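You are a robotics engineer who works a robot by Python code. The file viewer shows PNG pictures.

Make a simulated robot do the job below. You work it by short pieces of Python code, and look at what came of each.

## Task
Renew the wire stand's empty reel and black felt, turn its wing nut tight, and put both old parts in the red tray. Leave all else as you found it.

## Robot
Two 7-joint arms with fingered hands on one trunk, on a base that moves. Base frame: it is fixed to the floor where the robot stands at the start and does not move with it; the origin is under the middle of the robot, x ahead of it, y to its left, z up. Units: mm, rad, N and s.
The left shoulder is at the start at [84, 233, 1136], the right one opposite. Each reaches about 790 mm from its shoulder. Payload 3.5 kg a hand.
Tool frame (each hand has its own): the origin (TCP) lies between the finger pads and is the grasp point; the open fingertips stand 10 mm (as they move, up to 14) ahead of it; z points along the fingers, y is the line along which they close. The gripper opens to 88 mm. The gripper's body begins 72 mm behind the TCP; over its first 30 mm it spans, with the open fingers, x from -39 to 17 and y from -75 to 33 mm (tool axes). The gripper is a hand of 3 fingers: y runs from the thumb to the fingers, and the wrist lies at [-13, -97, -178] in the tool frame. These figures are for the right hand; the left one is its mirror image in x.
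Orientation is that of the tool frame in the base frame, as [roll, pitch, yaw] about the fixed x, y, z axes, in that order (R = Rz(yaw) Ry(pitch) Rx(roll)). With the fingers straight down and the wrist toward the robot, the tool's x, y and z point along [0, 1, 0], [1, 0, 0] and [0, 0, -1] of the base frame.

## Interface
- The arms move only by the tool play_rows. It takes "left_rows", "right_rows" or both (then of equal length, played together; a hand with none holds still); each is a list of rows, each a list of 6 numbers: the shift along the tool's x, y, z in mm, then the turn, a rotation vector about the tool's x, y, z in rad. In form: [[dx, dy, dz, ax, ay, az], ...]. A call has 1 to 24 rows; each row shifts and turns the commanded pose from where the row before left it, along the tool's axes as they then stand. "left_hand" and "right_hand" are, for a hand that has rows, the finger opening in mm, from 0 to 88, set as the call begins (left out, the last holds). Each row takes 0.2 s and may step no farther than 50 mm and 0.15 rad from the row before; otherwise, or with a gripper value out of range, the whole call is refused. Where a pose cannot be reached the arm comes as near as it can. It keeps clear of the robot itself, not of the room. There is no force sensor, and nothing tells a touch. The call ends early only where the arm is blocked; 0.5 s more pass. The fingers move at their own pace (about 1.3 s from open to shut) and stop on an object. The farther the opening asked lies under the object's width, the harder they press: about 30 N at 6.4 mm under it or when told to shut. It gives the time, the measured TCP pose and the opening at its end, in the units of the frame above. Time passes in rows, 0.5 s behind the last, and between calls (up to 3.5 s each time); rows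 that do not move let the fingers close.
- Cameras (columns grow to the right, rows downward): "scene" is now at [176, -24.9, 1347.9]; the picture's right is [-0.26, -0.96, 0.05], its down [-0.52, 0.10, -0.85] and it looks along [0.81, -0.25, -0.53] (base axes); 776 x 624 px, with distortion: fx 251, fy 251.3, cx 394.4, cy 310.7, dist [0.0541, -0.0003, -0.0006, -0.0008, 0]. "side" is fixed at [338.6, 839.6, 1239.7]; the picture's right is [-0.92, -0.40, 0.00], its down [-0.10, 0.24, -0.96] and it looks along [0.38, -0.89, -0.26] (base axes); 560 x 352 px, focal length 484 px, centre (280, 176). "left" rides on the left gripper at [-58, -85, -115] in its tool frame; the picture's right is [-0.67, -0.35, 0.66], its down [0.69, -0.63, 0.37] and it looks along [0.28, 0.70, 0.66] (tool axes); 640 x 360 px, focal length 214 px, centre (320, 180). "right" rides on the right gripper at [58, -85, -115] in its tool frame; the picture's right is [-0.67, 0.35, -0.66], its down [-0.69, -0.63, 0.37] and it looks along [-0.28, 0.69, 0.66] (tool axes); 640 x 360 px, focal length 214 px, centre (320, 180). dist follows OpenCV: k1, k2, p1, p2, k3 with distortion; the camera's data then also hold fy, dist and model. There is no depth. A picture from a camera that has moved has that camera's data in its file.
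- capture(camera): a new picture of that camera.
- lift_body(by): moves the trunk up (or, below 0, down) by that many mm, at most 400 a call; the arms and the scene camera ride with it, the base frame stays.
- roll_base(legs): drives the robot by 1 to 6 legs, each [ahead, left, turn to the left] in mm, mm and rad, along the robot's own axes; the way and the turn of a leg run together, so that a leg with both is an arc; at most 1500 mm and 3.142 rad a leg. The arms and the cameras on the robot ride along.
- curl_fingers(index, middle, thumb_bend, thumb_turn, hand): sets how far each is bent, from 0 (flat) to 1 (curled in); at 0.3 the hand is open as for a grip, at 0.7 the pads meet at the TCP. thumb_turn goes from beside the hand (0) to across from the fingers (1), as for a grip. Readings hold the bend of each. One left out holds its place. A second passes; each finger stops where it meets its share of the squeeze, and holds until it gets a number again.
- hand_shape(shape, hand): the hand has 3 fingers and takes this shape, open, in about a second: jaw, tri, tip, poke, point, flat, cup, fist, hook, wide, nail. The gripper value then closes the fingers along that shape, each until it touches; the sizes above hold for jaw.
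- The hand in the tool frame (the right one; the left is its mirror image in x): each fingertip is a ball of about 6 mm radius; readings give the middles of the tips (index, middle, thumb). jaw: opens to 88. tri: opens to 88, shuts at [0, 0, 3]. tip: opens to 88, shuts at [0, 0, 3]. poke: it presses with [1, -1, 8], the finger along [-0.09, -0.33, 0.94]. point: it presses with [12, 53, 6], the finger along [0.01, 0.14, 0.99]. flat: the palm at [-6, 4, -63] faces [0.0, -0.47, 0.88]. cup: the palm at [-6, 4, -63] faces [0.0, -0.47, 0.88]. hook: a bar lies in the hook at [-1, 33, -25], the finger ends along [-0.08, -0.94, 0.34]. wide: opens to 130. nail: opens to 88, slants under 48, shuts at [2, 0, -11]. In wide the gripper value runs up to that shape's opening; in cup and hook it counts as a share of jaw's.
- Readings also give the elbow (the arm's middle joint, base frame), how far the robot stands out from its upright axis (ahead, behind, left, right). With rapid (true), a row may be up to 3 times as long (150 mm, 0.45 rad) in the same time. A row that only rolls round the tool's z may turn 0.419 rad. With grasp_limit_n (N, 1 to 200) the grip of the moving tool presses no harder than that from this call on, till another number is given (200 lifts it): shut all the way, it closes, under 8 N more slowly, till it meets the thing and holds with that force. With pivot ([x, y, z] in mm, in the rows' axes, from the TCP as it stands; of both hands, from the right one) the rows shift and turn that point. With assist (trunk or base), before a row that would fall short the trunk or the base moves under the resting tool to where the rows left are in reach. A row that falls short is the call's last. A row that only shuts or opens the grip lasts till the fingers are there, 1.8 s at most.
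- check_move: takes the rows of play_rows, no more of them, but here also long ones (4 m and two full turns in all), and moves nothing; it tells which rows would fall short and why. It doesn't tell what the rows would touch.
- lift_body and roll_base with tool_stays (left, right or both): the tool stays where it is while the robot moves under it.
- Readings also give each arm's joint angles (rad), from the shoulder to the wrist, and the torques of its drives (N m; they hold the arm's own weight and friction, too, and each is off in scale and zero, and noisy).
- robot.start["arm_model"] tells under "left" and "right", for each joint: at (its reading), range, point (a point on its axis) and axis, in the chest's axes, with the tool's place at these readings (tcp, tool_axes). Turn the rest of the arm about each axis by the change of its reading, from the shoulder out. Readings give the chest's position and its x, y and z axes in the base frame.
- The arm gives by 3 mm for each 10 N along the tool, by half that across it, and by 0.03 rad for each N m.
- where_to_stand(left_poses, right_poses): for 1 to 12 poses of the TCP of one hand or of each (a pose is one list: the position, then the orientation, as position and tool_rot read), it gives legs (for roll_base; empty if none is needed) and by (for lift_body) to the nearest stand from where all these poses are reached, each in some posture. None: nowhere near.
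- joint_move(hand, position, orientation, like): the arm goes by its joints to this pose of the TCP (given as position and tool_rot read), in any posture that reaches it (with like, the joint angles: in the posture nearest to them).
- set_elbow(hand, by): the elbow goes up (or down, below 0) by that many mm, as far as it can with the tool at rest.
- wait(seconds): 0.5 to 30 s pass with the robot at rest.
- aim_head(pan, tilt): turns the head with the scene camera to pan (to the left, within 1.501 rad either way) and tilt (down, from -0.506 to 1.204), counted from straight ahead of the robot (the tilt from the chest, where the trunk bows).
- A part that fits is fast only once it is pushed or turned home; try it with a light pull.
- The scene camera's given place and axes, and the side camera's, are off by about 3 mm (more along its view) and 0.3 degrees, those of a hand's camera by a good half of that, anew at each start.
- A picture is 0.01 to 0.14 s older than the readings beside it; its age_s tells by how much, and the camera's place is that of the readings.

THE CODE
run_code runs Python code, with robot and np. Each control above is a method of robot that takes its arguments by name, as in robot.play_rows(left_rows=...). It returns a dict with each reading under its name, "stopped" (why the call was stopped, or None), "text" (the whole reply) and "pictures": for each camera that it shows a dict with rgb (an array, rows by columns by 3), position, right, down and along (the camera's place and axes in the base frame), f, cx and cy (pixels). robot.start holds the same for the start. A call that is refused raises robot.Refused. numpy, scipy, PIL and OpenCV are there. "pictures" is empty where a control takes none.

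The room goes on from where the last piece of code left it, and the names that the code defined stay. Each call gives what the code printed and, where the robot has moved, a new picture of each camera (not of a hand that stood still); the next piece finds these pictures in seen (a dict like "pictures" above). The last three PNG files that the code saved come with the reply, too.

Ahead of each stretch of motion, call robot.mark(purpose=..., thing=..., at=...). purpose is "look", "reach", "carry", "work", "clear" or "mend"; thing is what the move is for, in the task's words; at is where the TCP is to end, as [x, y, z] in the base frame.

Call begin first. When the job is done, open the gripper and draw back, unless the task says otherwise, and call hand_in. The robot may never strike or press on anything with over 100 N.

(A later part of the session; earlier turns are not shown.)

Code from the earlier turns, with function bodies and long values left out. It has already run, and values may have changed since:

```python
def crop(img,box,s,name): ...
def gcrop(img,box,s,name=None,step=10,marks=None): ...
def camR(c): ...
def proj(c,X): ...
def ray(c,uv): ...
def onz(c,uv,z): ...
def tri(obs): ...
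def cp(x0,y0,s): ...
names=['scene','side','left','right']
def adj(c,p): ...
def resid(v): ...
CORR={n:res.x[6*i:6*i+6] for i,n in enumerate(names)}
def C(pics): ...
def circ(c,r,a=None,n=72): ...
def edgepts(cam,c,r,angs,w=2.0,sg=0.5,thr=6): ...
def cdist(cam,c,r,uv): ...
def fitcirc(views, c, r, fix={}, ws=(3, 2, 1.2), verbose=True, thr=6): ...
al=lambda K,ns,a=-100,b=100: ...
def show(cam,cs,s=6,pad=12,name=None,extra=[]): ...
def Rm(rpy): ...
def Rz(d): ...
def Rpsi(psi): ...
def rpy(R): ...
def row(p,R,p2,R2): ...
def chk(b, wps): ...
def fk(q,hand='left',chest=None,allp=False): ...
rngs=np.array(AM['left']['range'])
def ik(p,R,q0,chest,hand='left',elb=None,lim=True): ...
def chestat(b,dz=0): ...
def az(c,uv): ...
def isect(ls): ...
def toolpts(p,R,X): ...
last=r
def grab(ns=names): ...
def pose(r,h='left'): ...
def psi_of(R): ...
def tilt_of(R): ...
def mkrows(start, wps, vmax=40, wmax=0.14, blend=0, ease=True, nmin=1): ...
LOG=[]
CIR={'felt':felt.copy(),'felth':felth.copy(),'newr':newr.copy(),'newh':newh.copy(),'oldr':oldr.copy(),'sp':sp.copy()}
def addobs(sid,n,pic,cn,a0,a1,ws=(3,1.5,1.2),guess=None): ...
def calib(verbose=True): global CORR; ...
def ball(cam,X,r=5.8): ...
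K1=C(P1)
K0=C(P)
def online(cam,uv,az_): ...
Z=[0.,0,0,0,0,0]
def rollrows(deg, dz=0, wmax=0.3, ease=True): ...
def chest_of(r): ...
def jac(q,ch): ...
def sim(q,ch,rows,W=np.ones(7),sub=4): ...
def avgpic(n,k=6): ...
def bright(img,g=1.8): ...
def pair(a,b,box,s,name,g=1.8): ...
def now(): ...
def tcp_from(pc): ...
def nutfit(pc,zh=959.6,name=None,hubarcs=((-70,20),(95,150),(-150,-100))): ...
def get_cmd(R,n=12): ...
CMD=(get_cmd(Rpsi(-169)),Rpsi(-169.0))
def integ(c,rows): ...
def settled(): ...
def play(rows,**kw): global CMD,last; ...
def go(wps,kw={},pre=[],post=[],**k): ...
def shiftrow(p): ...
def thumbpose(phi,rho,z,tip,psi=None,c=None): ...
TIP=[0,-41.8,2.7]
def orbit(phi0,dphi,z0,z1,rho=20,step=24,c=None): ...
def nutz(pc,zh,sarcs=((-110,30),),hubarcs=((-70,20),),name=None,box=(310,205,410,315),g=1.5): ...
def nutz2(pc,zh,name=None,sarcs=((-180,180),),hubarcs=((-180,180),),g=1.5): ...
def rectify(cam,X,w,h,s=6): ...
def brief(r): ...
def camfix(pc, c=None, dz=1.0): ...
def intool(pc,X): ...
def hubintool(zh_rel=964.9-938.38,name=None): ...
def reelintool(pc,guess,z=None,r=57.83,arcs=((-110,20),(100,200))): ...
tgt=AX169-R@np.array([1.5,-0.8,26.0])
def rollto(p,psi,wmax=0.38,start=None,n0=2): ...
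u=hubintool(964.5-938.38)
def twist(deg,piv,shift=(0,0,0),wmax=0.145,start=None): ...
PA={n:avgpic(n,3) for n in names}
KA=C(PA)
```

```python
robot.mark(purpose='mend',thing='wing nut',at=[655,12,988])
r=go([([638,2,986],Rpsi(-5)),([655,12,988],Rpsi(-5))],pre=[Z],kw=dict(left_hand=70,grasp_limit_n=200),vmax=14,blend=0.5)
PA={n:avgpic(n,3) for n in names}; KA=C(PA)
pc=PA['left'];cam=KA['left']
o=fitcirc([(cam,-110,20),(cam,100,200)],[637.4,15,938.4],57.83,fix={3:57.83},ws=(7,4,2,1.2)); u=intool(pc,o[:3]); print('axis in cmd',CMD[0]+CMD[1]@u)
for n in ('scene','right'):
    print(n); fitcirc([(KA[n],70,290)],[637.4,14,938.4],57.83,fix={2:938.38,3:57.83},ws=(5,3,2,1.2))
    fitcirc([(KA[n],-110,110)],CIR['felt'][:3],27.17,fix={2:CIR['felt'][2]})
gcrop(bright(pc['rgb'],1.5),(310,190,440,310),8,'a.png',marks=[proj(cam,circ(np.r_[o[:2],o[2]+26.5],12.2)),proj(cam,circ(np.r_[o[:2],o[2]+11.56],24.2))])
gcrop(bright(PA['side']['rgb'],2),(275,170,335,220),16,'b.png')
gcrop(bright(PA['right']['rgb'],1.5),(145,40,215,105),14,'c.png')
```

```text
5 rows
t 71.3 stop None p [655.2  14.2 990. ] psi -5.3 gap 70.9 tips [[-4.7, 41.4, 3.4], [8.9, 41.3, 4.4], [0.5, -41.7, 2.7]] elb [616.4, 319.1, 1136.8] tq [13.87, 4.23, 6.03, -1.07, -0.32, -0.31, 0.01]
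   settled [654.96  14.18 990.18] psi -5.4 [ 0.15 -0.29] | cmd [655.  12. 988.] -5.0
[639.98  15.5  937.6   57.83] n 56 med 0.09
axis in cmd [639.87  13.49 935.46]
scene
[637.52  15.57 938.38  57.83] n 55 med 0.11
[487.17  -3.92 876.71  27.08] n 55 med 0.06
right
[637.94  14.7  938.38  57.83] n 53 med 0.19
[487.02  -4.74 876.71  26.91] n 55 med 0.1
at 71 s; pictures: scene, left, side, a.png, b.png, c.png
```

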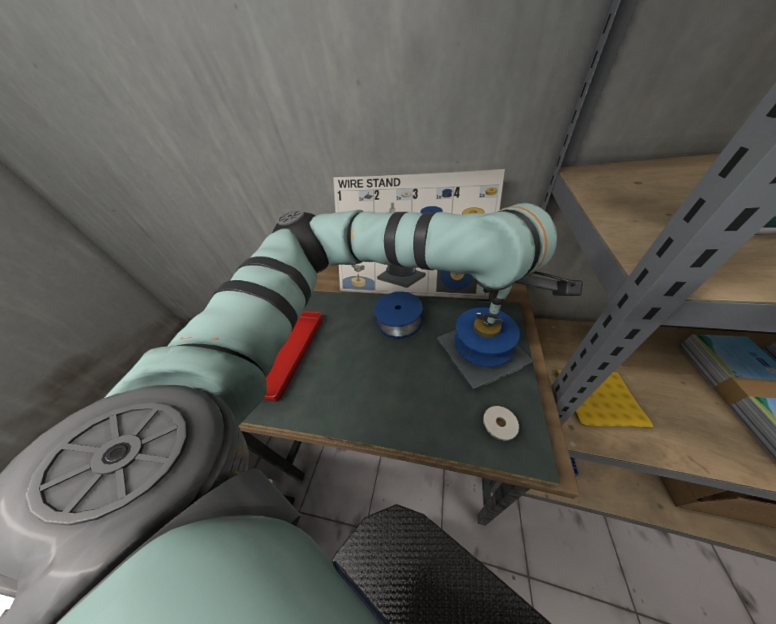

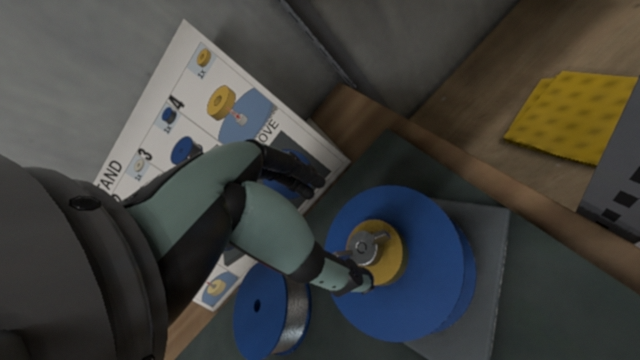

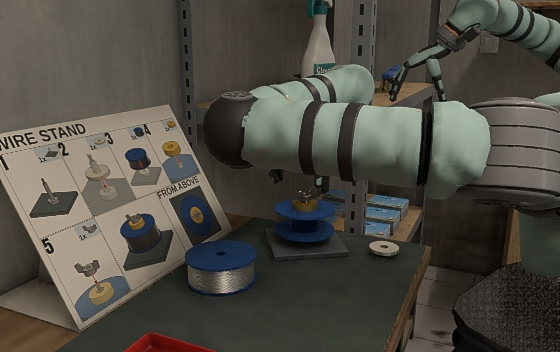

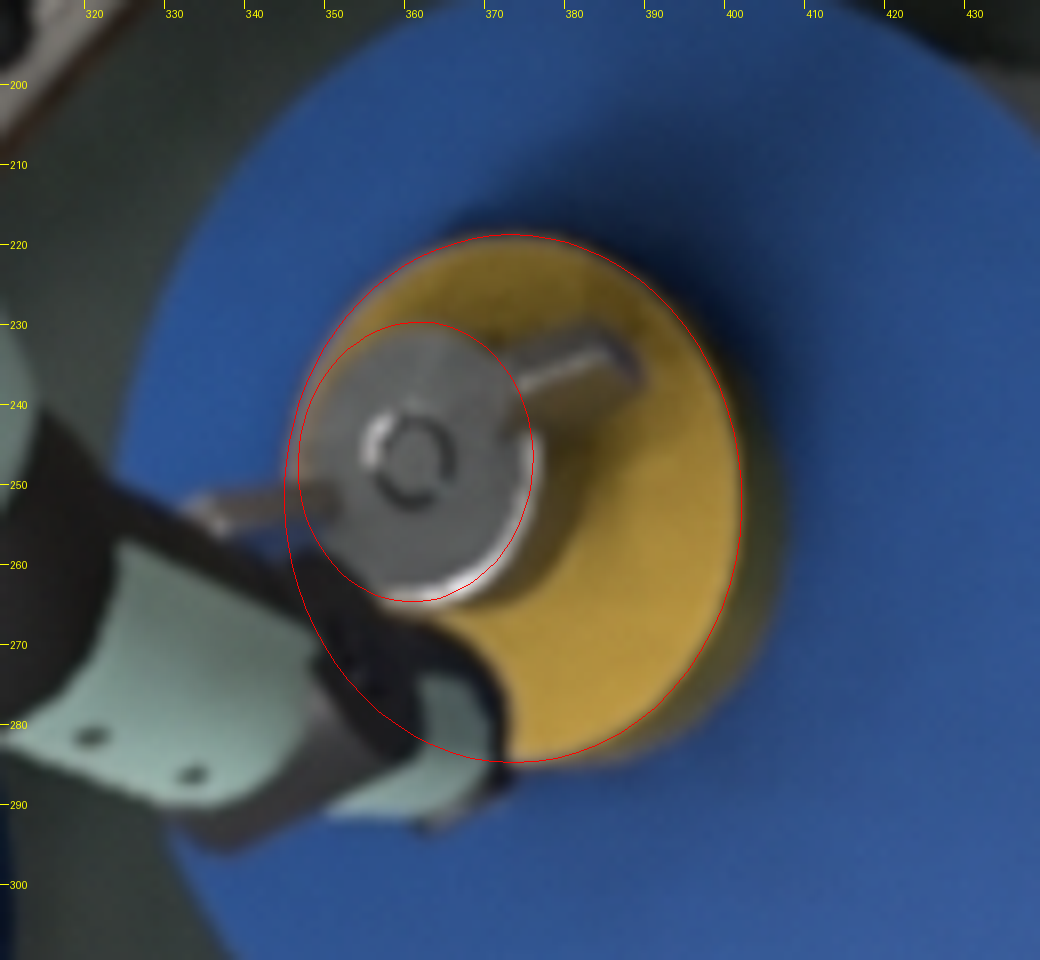

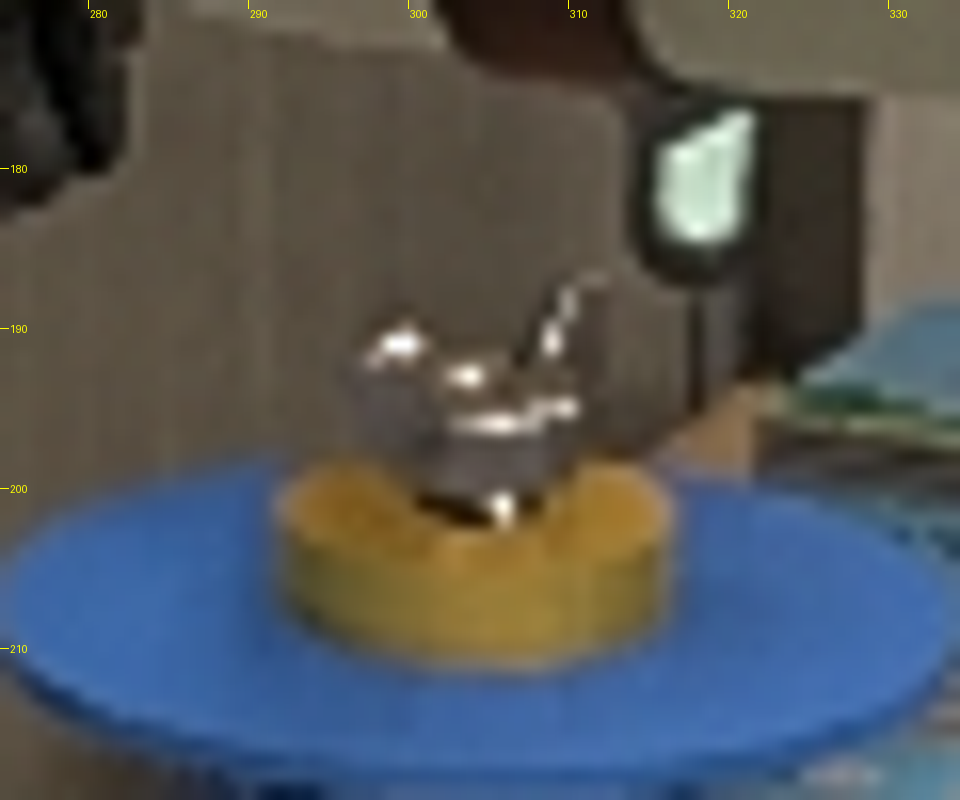

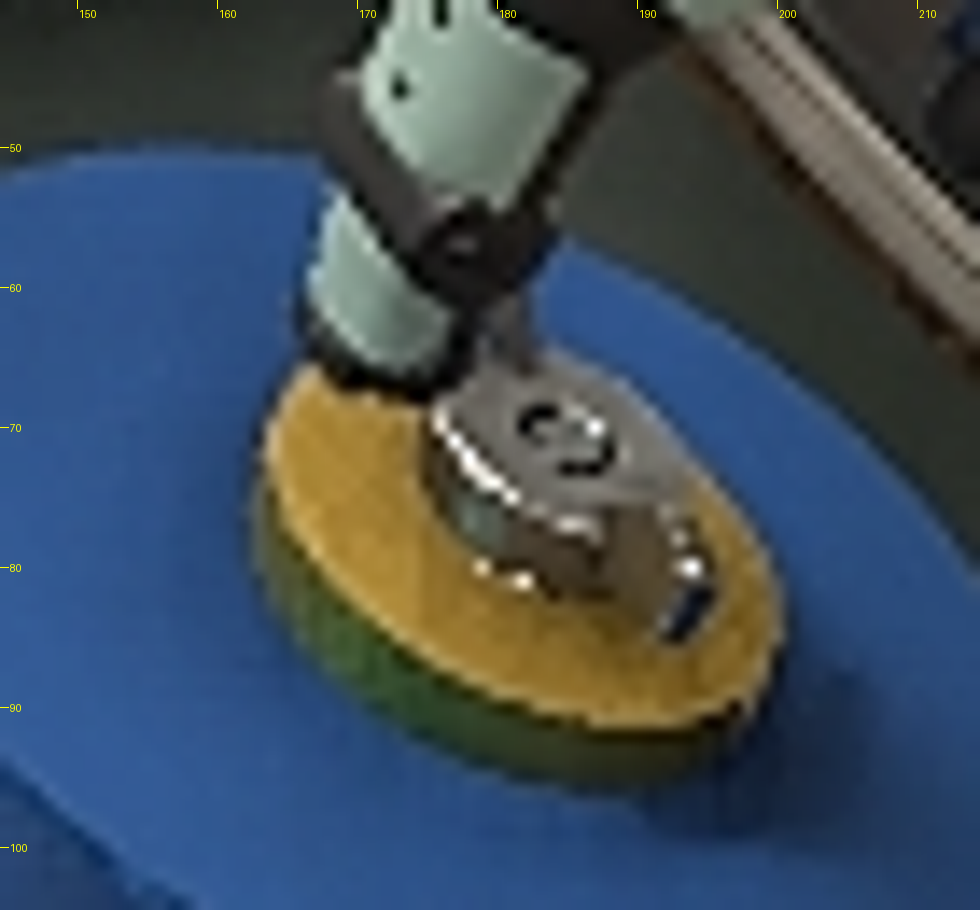

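```python
a=onz(KA['scene'],(479.7,310.1),976);b=onz(KA['scene'],(502.8,322.1),974);print('before release',np.degrees(np.arctan2(*(a-b)[1::-1])))
for uv,z in (((335,253.5),973.5),((384,232),973.5)):
    d=onz(cam,uv,z+o[2]-938.38)-o[:3]; print(d,np.degrees(np.arctan2(d[1],d[0])))
AX=CMD[0]+CMD[1]@u; OC=AX[:2].copy(); ZO=AX[2]-938.38; print(ZO)
zt=964.9+ZO+4.3
wps=[thumbpose(200,22,zt+8,TIP,c=OC),thumbpose(205,20.5,zt,TIP,c=OC)]+[thumbpose(f,20,zt,TIP,c=OC) for f in (225,245,268)]+[thumbpose(245,24,zt,TIP,c=OC),thumbpose(215,32,zt-2,TIP,c=OC)]
R=Rpsi(6); wps.append((AX-R@np.array([1.5,-0.8,24.6]),R))
r=go(wps,vmax=8,wmax=0.1,blend=0.2)
SP=np.array([638.5,14.5])
def axis_tool(name=None,zh_rel=26.5,guess=None):
    pc=avgpic('left',3);cam=adj(pc,CORR['left']); p,R=tcp_from(pc)
    g=p+(AX-CMD[0]) if guess is None else guess
    o=fitcirc([(cam,-110,20),(cam,100,200)],g,57.83,fix={3:57.83},ws=(6,3,2,1.2),verbose=False)
    u=intool(pc,o[:3]); print('reel in tool',u,'axis in cmd',CMD[0]+CMD[1]@u)
    if name: gcrop(bright(pc['rgb'],1.5),(290,170,400,280),8,name,marks=[proj(cam,circ(np.r_[o[:2],o[2]+zh_rel],12.2)),proj(cam,circ(o,57.83))])
    return u
u=axis_tool('a.png')
```

```text
before release 56.15844482536151
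[ 5.86 16.41 35.12] 70.34788889814307
[ -8.57 -22.03  35.12] -111.26447677452991
-2.9217484742883926
14 rows
t 74.5 stop None p [641.3  12.8 961.2] psi 5.9 gap 71.3 tips [[-4.7, 41.4, 3.4], [8.9, 41.3, 4.4], [0.5, -41.7, 2.7]] elb [615.5, 296.5, 1145.2] tq [14.62, 4.9, 6.02, -0.5, -0.21, -0.46, 0.06]
   settled [641.    13.3  961.87] psi 5.9 [ 0.12 -0.43] | cmd [640.83  12.08 960.06] 6.0
reel in tool [ 2.58 -1.04 23.92] axis in cmd [639.52  14.53 936.14]
at 74 s; pictures: scene, left, side, a.png
```

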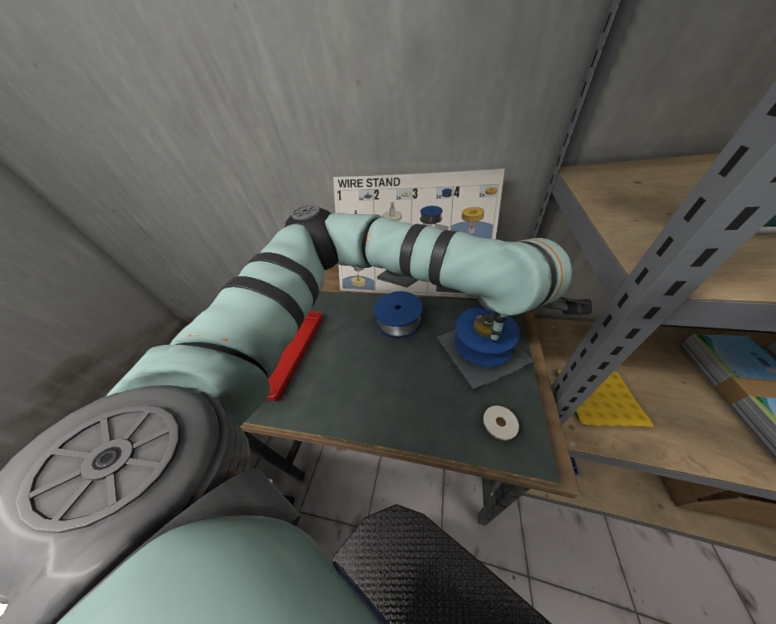

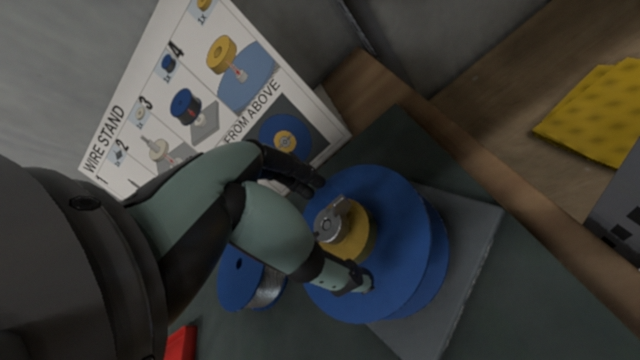

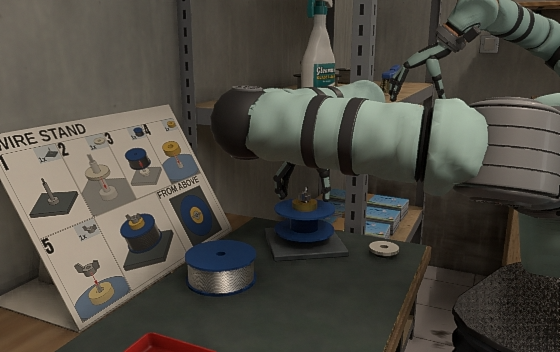

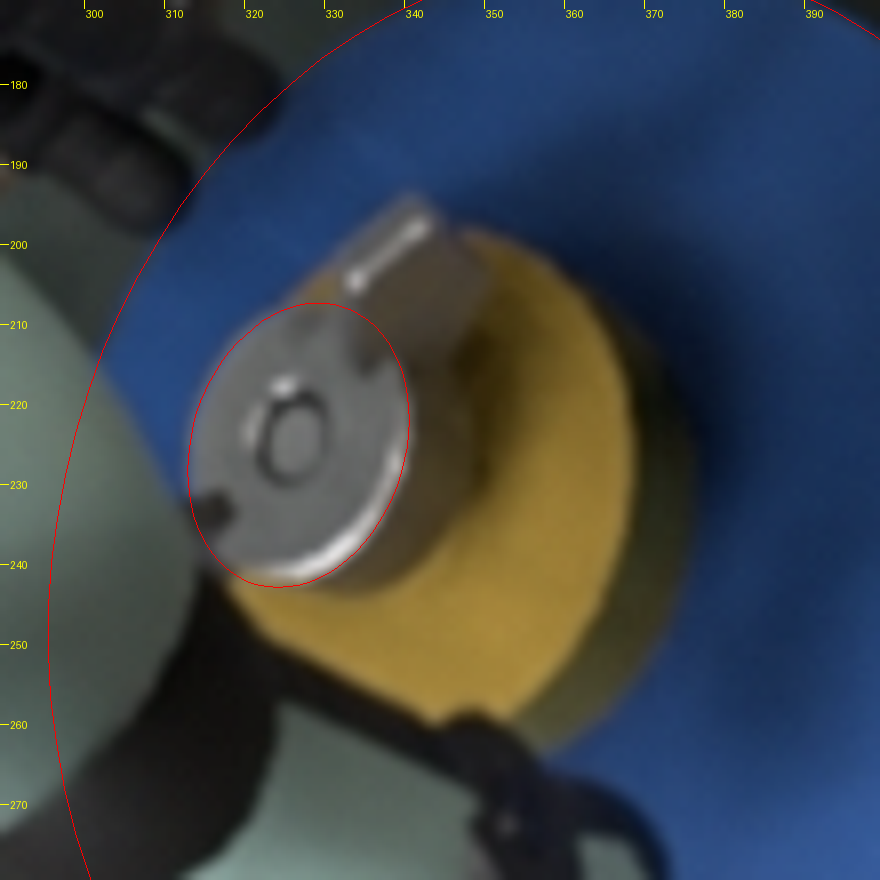

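```python
robot.mark(purpose='reach',thing='wing nut',at=[640.5,13.4,960.3])
r=play([[1.3,-0.1,-0.3,0,0,0]],left_hand=34)
u=axis_tool()
if 0.3<u[0]<2.1:
    r=play([Z],left_hand=0,grasp_limit_n=7)
    u=axis_tool('a.png')
    robot.mark(purpose='carry',thing='wing nut',at=[612,250,873])
    r=play([[0,0,-1.5,0,0,-0.02],[0,0,-1.7,0,0,-0.02],[0,0,-1.8,0,0,-0.02]])
    u=axis_tool('b.png',31.5)
    gcrop(bright(avgpic('side',4)['rgb'],2),(275,170,335,220),16,'c.png')
```

```text
t 75.2 stop None p [640.9  14.  961.4] psi 5.7 gap 42.4 tips [[-4.5, 25.7, 4.4], [8.4, 25.8, 3.8], [-0.1, -27.2, 3.1]] elb [612.6, 296.3, 1144.8] tq [14.61, 4.88, 5.98, -0.51, -0.2, -0.44, 0.04]
   settled [640.1   13.65 964.05] psi 5.8 [ 0.24 -0.42] | cmd [640.59  13.36 960.36] 6.0
reel in tool [ 1.35 -0.24 24.13] axis in cmd [640.21  14.68 936.23]
t 76.7 stop None p [640.7  14.1 961.8] psi 5.7 gap 17.7 tips [[-4.2, 13.3, 3.1], [9.1, 12.8, 2.5], [-0.6, -18.6, 3.6]] elb [612.6, 296.3, 1144.8] tq [14.38, 4.04, 5.99, -0.7, -0.27, -0.38, 0.03]
   settled [640.19  13.75 964.04] psi 5.8 [ 0.24 -0.42] | cmd [640.59  13.36 960.36] 6.0
reel in tool [ 1.26 -0.67 24.2 ] axis in cmd [639.8   14.54 936.16]
t 77.7 stop None p [641.8  13.5 967.6] psi 9.2 gap 16.4 tips [[-4.8, 12.9, 3.8], [9.1, 12.8, 2.5], [-0.2, -18.1, 2.1]] elb [614.1, 289.2, 1157.8] tq [14.83, 3.75, 6.07, -0.99, -0.1, -0.35, 0.04]
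   settled [640.03  13.38 968.3 ] psi 9.3 [ 0.09 -0.34] | cmd [640.59  13.36 965.36] 9.4
reel in tool [ 1.64 -0.08 28.74] axis in cmd [640.24  14.97 936.62]
at 78 s; pictures: scene, left, side, a.png, b.png, c.png
```

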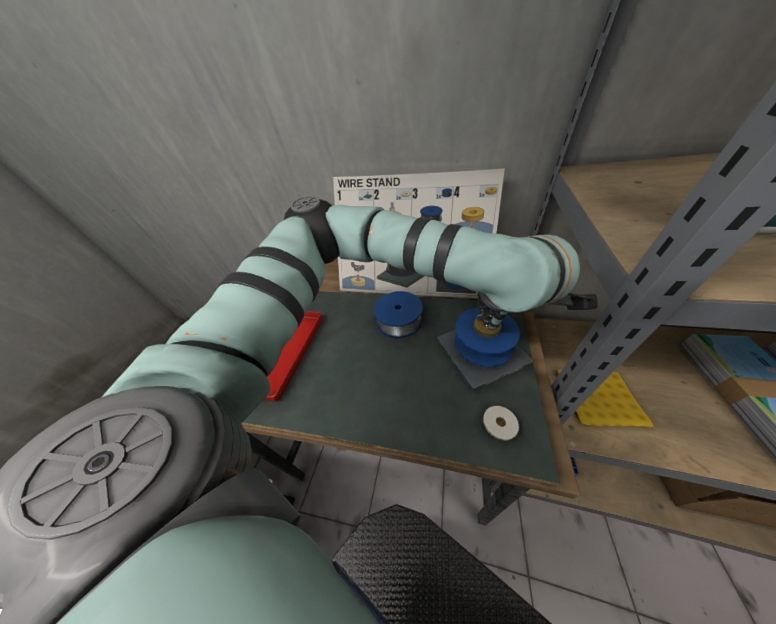

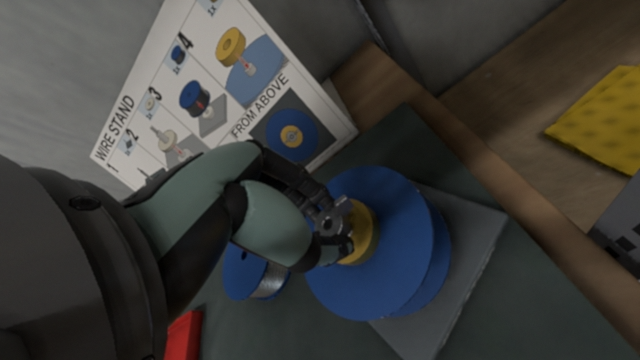

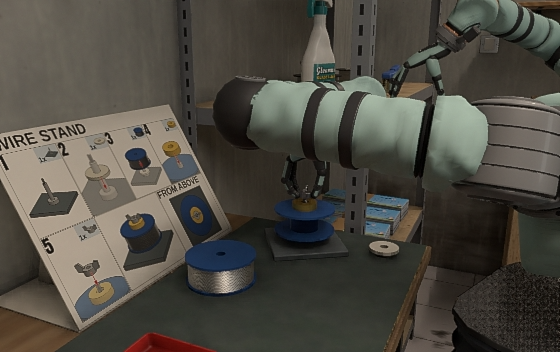

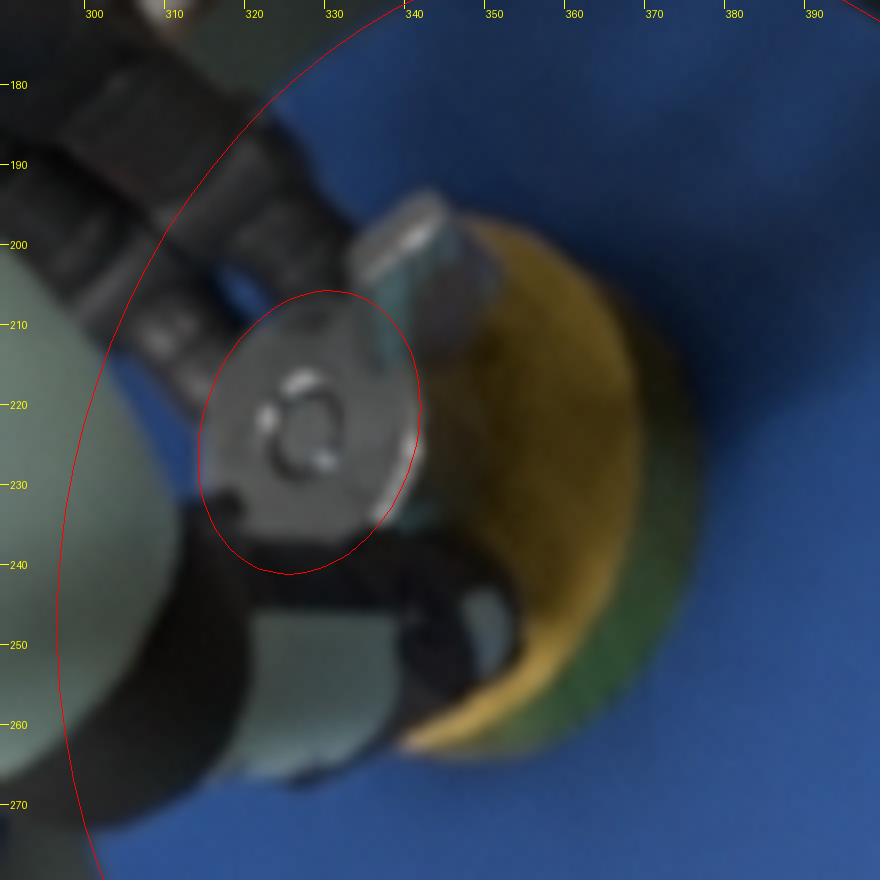

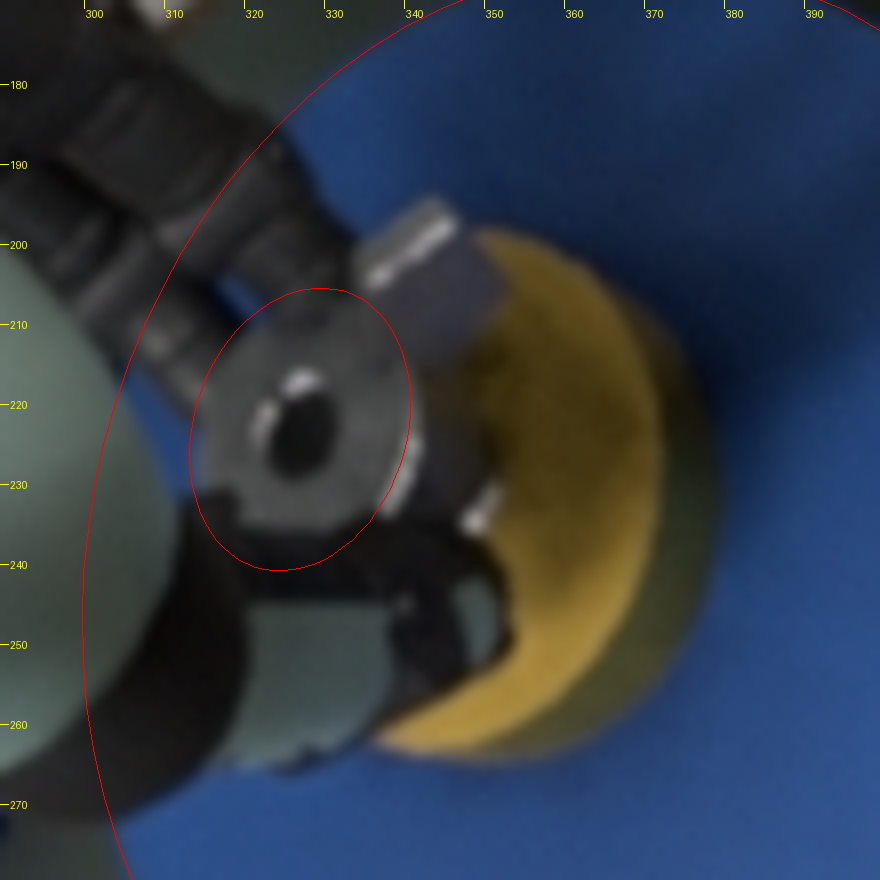

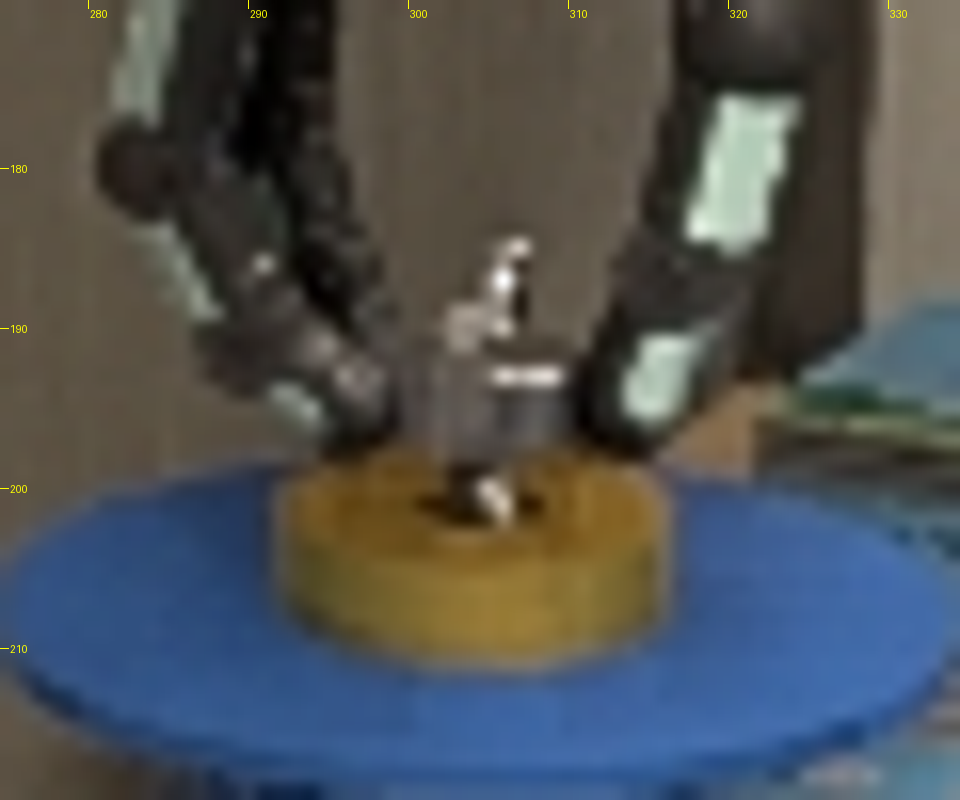

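```python
PNUT=avgpic('left',3)
nr=CIR['newr']
for z0 in (862,865):
    fitcirc([(K1['scene'],130,230),(K0['side'],130,230),(K0['scene'],130,230),(K0['right'],130,230)],[nr[0],nr[1],z0],58,fix={0:nr[0],1:nr[1],3:58},ws=(1.2,1.0))
cs=[np.r_[nr[:2],862,58],np.r_[nr[:2],865,58],np.r_[nr[:2],905.2,58]]
show(K0['side'],cs,14,pad=4,name='a.png')
def predict(rows,r=None):
    r=last if r is None else r
    o=sim(r['left_joint angles'],chest_of(r),rows,sub=2); E=np.array([e for q,e in o]);Q=np.array([q for q,e in o])
    print('elbow z',E[:,2].round(),'end',E[-1].round(),'\n q end',Q[-1],'min margin',np.minimum(Q-rngs[:,0],rngs[:,1]-Q).min(0)); return o
NUTP=np.array([598,235.])
wps=[(CMD[0]+[0,0,8],CMD[1],6),(CMD[0]+[0,0,24],CMD[1],2),([630,110,1000],Rpsi(-25)),([NUTP[0],NUTP[1]-10,930],Rpsi(-55)),([NUTP[0],NUTP[1],890],Rpsi(-60)),([NUTP[0],NUTP[1],876],Rpsi(-60),3)]
rows,_=mkrows(CMD,wps,vmax=35,blend=0.6); print(len(rows)); predict(rows); print(robot.check_move(left_rows=rows)['text'].split('\n')[0])
```

```text
[712.64 205.79 863.09  58.  ] n 75 med 0.24
[712.64 205.79 863.16  58.  ] n 68 med 0.23
14
elbow z [1161. 1167. 1173. 1157. 1142. 1129. 1120. 1112. 1117. 1143. 1202. 1173. 1156. 1148.] end [ 445.  573. 1148.] 
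 q end [-0.02  1.71 -0.12  2.35  1.46 -0.72  0.46] min margin [1.02 0.69 1.28 0.06 0.89 0.53 0.12]
every row is in reach
at 78 s; pictures: scene, side, a.png
```

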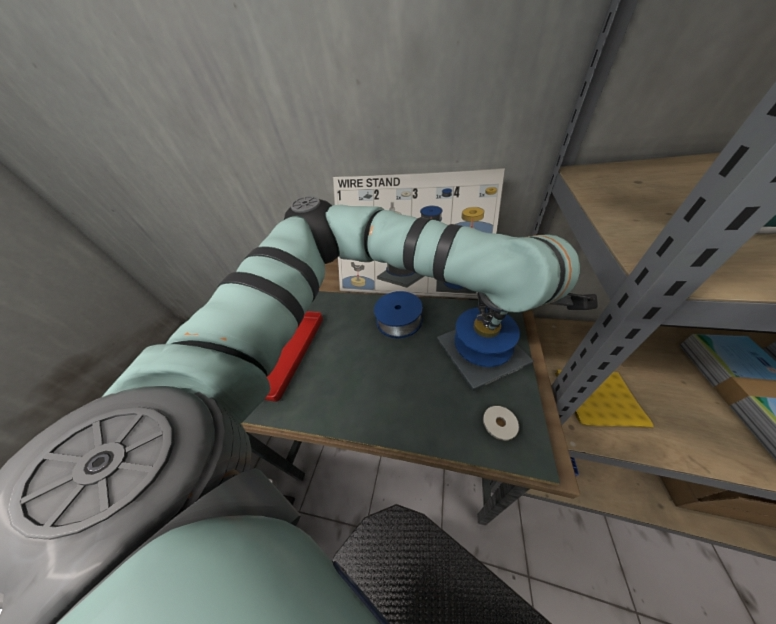

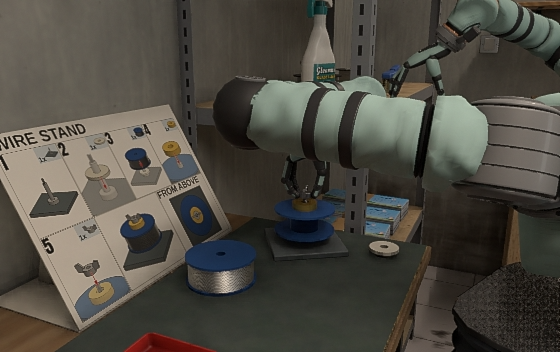

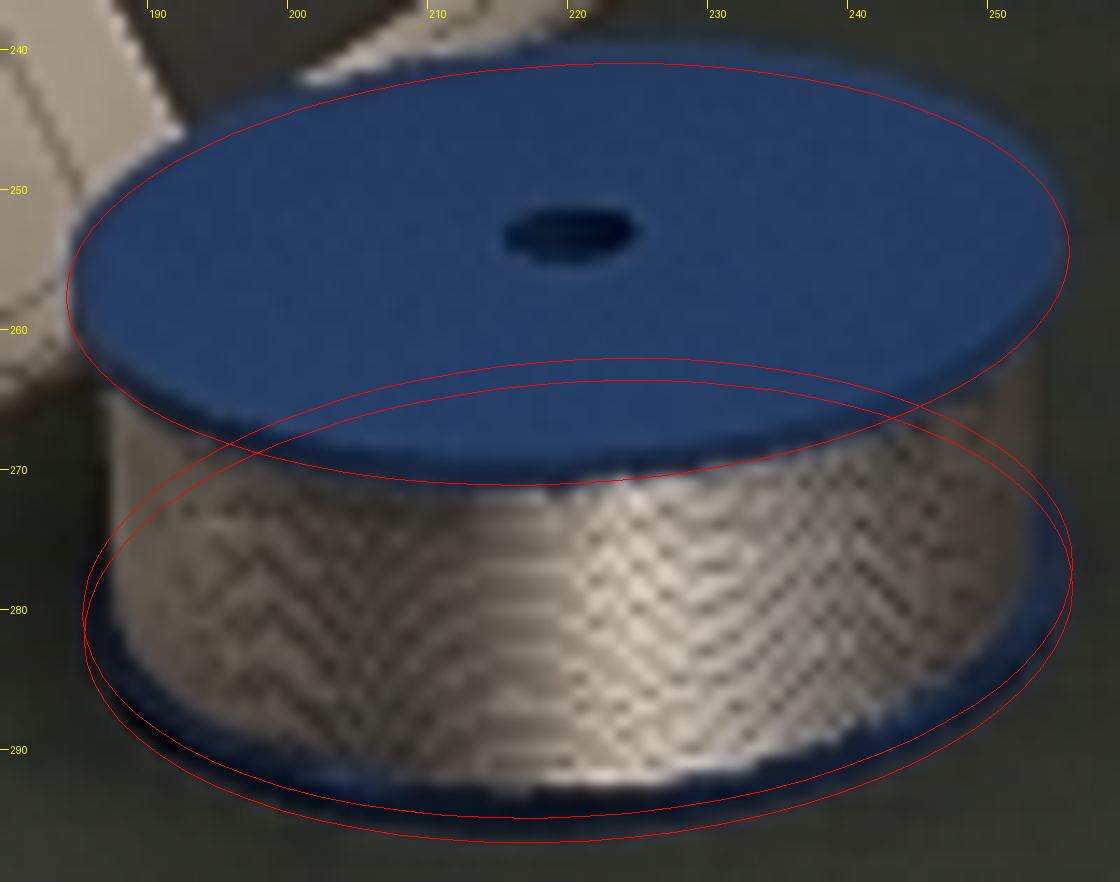

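```python
for P_,a in (([592,150],-85),([592,150],-70),([610,145],-70)):
    wps=[(CMD[0]+[0,0,8],CMD[1],6),(CMD[0]+[0,0,26],CMD[1],2),([625,90,995],Rpsi(-35)),([P_[0],P_[1]-5,930],Rpsi(a+8)),([P_[0],P_[1],890],Rpsi(a)),([P_[0],P_[1],876],Rpsi(a),3)]
    rows,_=mkrows(CMD,wps,vmax=35,blend=0.6); print(P_,a,len(rows)); o=predict(rows); print(robot.check_move(left_rows=rows)['text'].split('\n')[0])
```

```text
[592, 150] -85 17
elbow z [1161. 1167. 1176. 1161. 1144. 1128. 1115. 1104. 1094. 1081. 1070. 1061. 1053. 1044. 1024. 1012. 1008.] end [ 495.  515. 1008.] 
 q end [ 0.45  1.18 -0.3   2.24  1.77 -1.34  0.17] min margin [1.24 1.24 1.28 0.15 0.87 0.53 0.12]
every row is in reach
[592, 150] -70 15
elbow z [1161. 1167. 1176. 1160. 1143. 1128. 1114. 1104. 1092. 1077. 1067. 1057. 1039. 1026. 1022.] end [ 494.  523. 1022.] 
 q end [ 0.45  1.24 -0.35  2.33  1.53 -1.27  0.53] min margin [1.24 1.24 1.28 0.11 0.87 0.53 0.12]
every row is in reach
[610, 145] -70 15
elbow z [1161. 1167. 1176. 1160. 1143. 1128. 1114. 1104. 1092. 1075. 1063. 1052. 1033. 1021. 1017.] end [ 501.  513. 1017.] 
 q end [ 0.49  1.21 -0.37  2.27  1.55 -1.29  0.49] min margin [1.24 1.24 1.28 0.15 0.87 0.53 0.12]
every row is in reach
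at 78 s; pictures: scene, side
```

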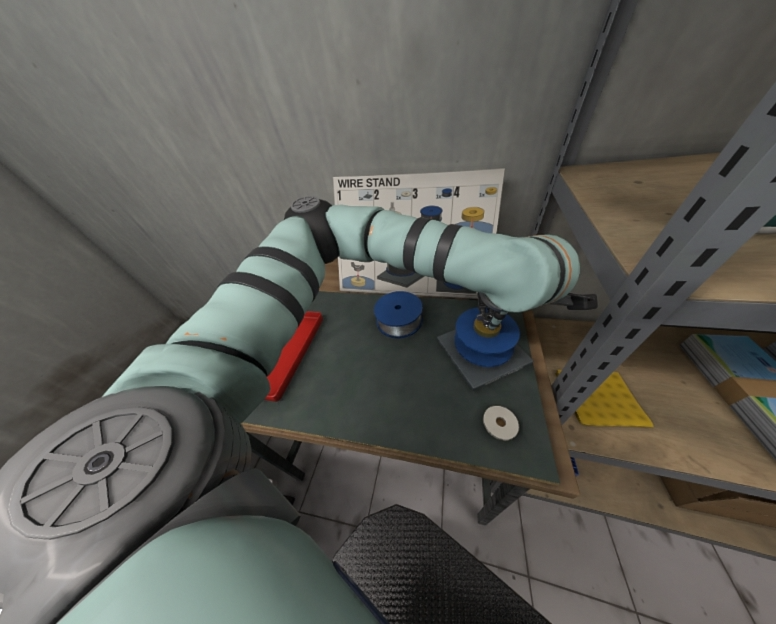

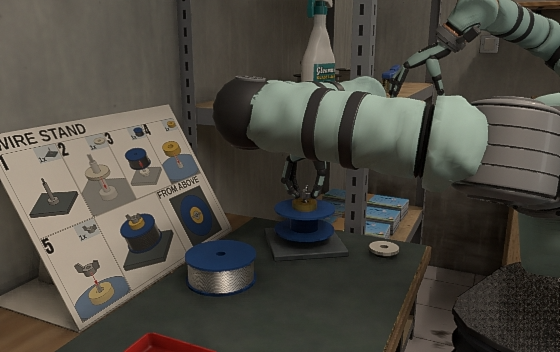

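```python
NUTP=np.array([600,150.]); a=-80
robot.mark(purpose='carry',thing='wing nut',at=[600,150,871])
wps=[(CMD[0]+[0,0,8],CMD[1],8),(CMD[0]+[0,0,26],CMD[1],2),([625,95,995],Rpsi(-35)),([NUTP[0],NUTP[1]-4,930],Rpsi(a+8)),([NUTP[0],NUTP[1],888],Rpsi(a)),([NUTP[0],NUTP[1],870.8],Rpsi(a),4)]
r=go(wps,vmax=35,blend=0.6)
gcrop(bright(avgpic('left',3)['rgb'],1.5),(290,170,400,280),8,'a.png')
gcrop(bright(avgpic('scene',3)['rgb'],1.8),(370,310,470,400),10,'b.png')
```

```text
18 rows
t 81.6 stop None p [599.7 150.7 871.4] psi -79.8 gap 16.2 tips [[-4.5, 11.8, 3.1], [10.0, 13.1, 3.2], [1.7, -17.2, 1.8]] elb [500.9, 519.6, 1042.2] tq [8.51, 9.58, 5.59, 1.07, 0.2, 0.16, 0.04]
   settled [600.21 149.77 871.87] psi -79.8 [-0.27 -0.32] | cmd [600.  150.  870.8] -80.0
at 82 s; pictures: scene, left, side, a.png, b.png
```

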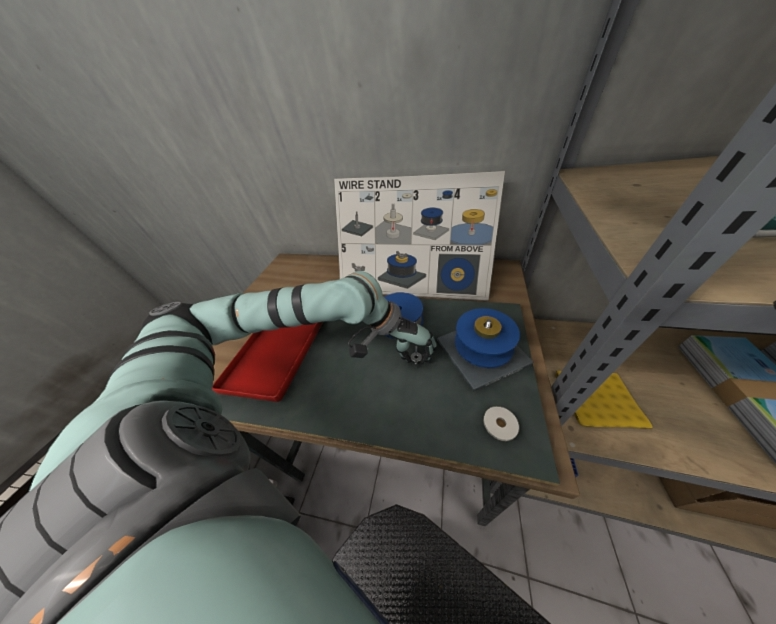

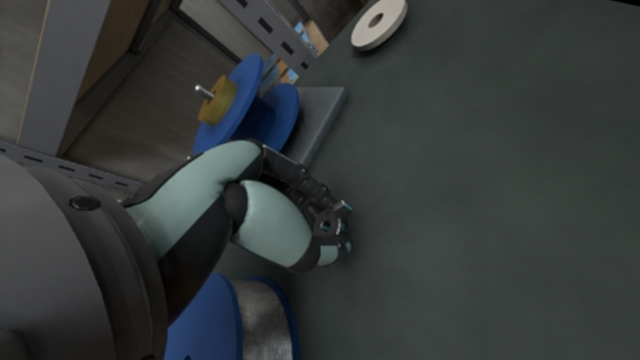

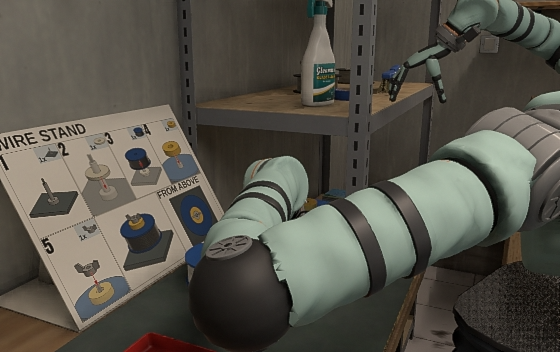

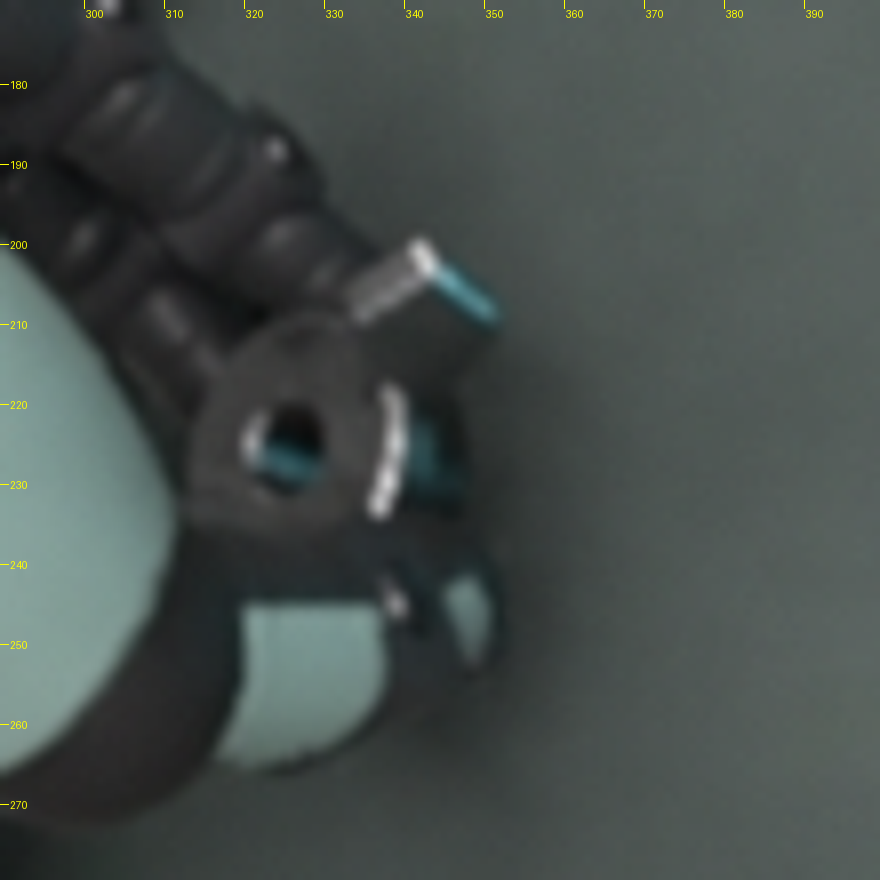

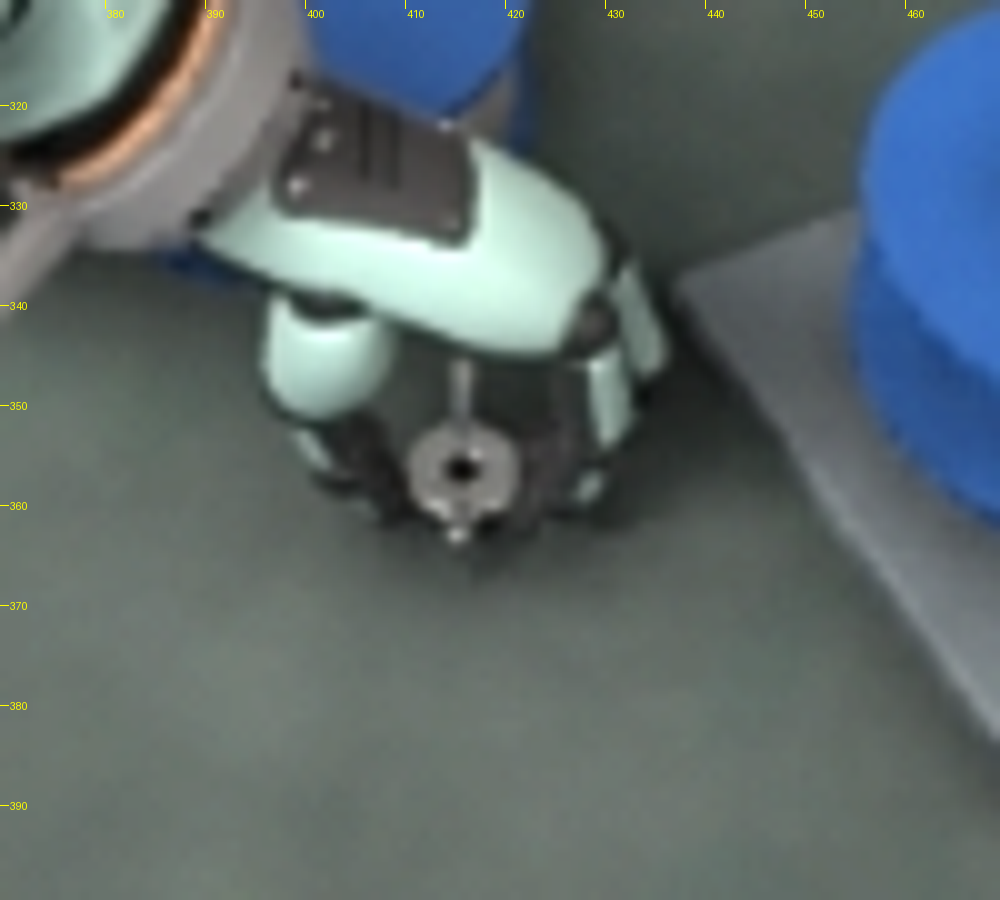

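```python
robot.mark(purpose='clear',thing='wing nut',at=[600,150,930])
NUTCMD=CMD
r=play([Z],left_hand=40,grasp_limit_n=200)
PNUT0=avgpic('left',3)
robot.mark(purpose='reach',thing='yellow spacer',at=[638,15,948])
a=-70
wps=[([600,150,900],Rpsi(-80),1.3),([606,135,975],Rpsi(-77)),([636,25,992],Rpsi(a)),([638.5,15.5,975],Rpsi(a),1.5),([638.5,15.5,949.5],Rpsi(a),2.2)]
rows,_=mkrows(CMD,wps,vmax=35,blend=0.5); predict(rows)
r=play(rows,left_hand=66)
AX=np.array([638,15,937.5]); u=axis_tool('a.png',11.56)
gcrop(bright(PNUT0['rgb'],1.5),(290,170,400,280),8,'b.png')
```

```text
t 83.0 stop None p [599.7 150.7 871.7] psi -79.8 gap 37.9 tips [[-5.5, 26.3, 4.4], [9.6, 25.6, 3.4], [0.3, -26.4, 3.0]] elb [499.9, 520.6, 1041.2] tq [7.77, 9.12, 5.54, 0.7, 0.14, 0.2, 0.0]
   settled [600.23 149.82 872.22] psi -79.8 [-0.22 -0.3 ] | cmd [600.  150.  870.8] -80.0
elbow z [1051. 1068. 1084. 1098. 1094. 1089. 1087. 1084. 1073. 1063. 1058.] end [ 590.  391. 1058.] 
 q end [ 1.13  0.99 -0.74  2.02  1.62 -1.47  0.79] min margin [1.69 1.17 1.82 0.23 0.96 1.35 2.18]
t 85.6 stop None p [638.   16.3 950.8] psi -70.1 gap 66.6 tips [[-5.3, 38.7, 4.9], [9.5, 38.5, 4.2], [-0.7, -38.4, 3.2]] elb [593.7, 389.9, 1055.3] tq [12.69, 6.56, 6.22, 0.52, -0.07, 0.17, -0.01]
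   settled [637.9   15.17 951.28] psi -70.2 [ 0.11 -0.39] | cmd [638.5  15.5 949.5] -70.0
reel in tool [ 1.12  1.51 14.19] axis in cmd [640.07  14.47 935.31]
at 86 s; pictures: scene, left, side, a.png, b.png
```

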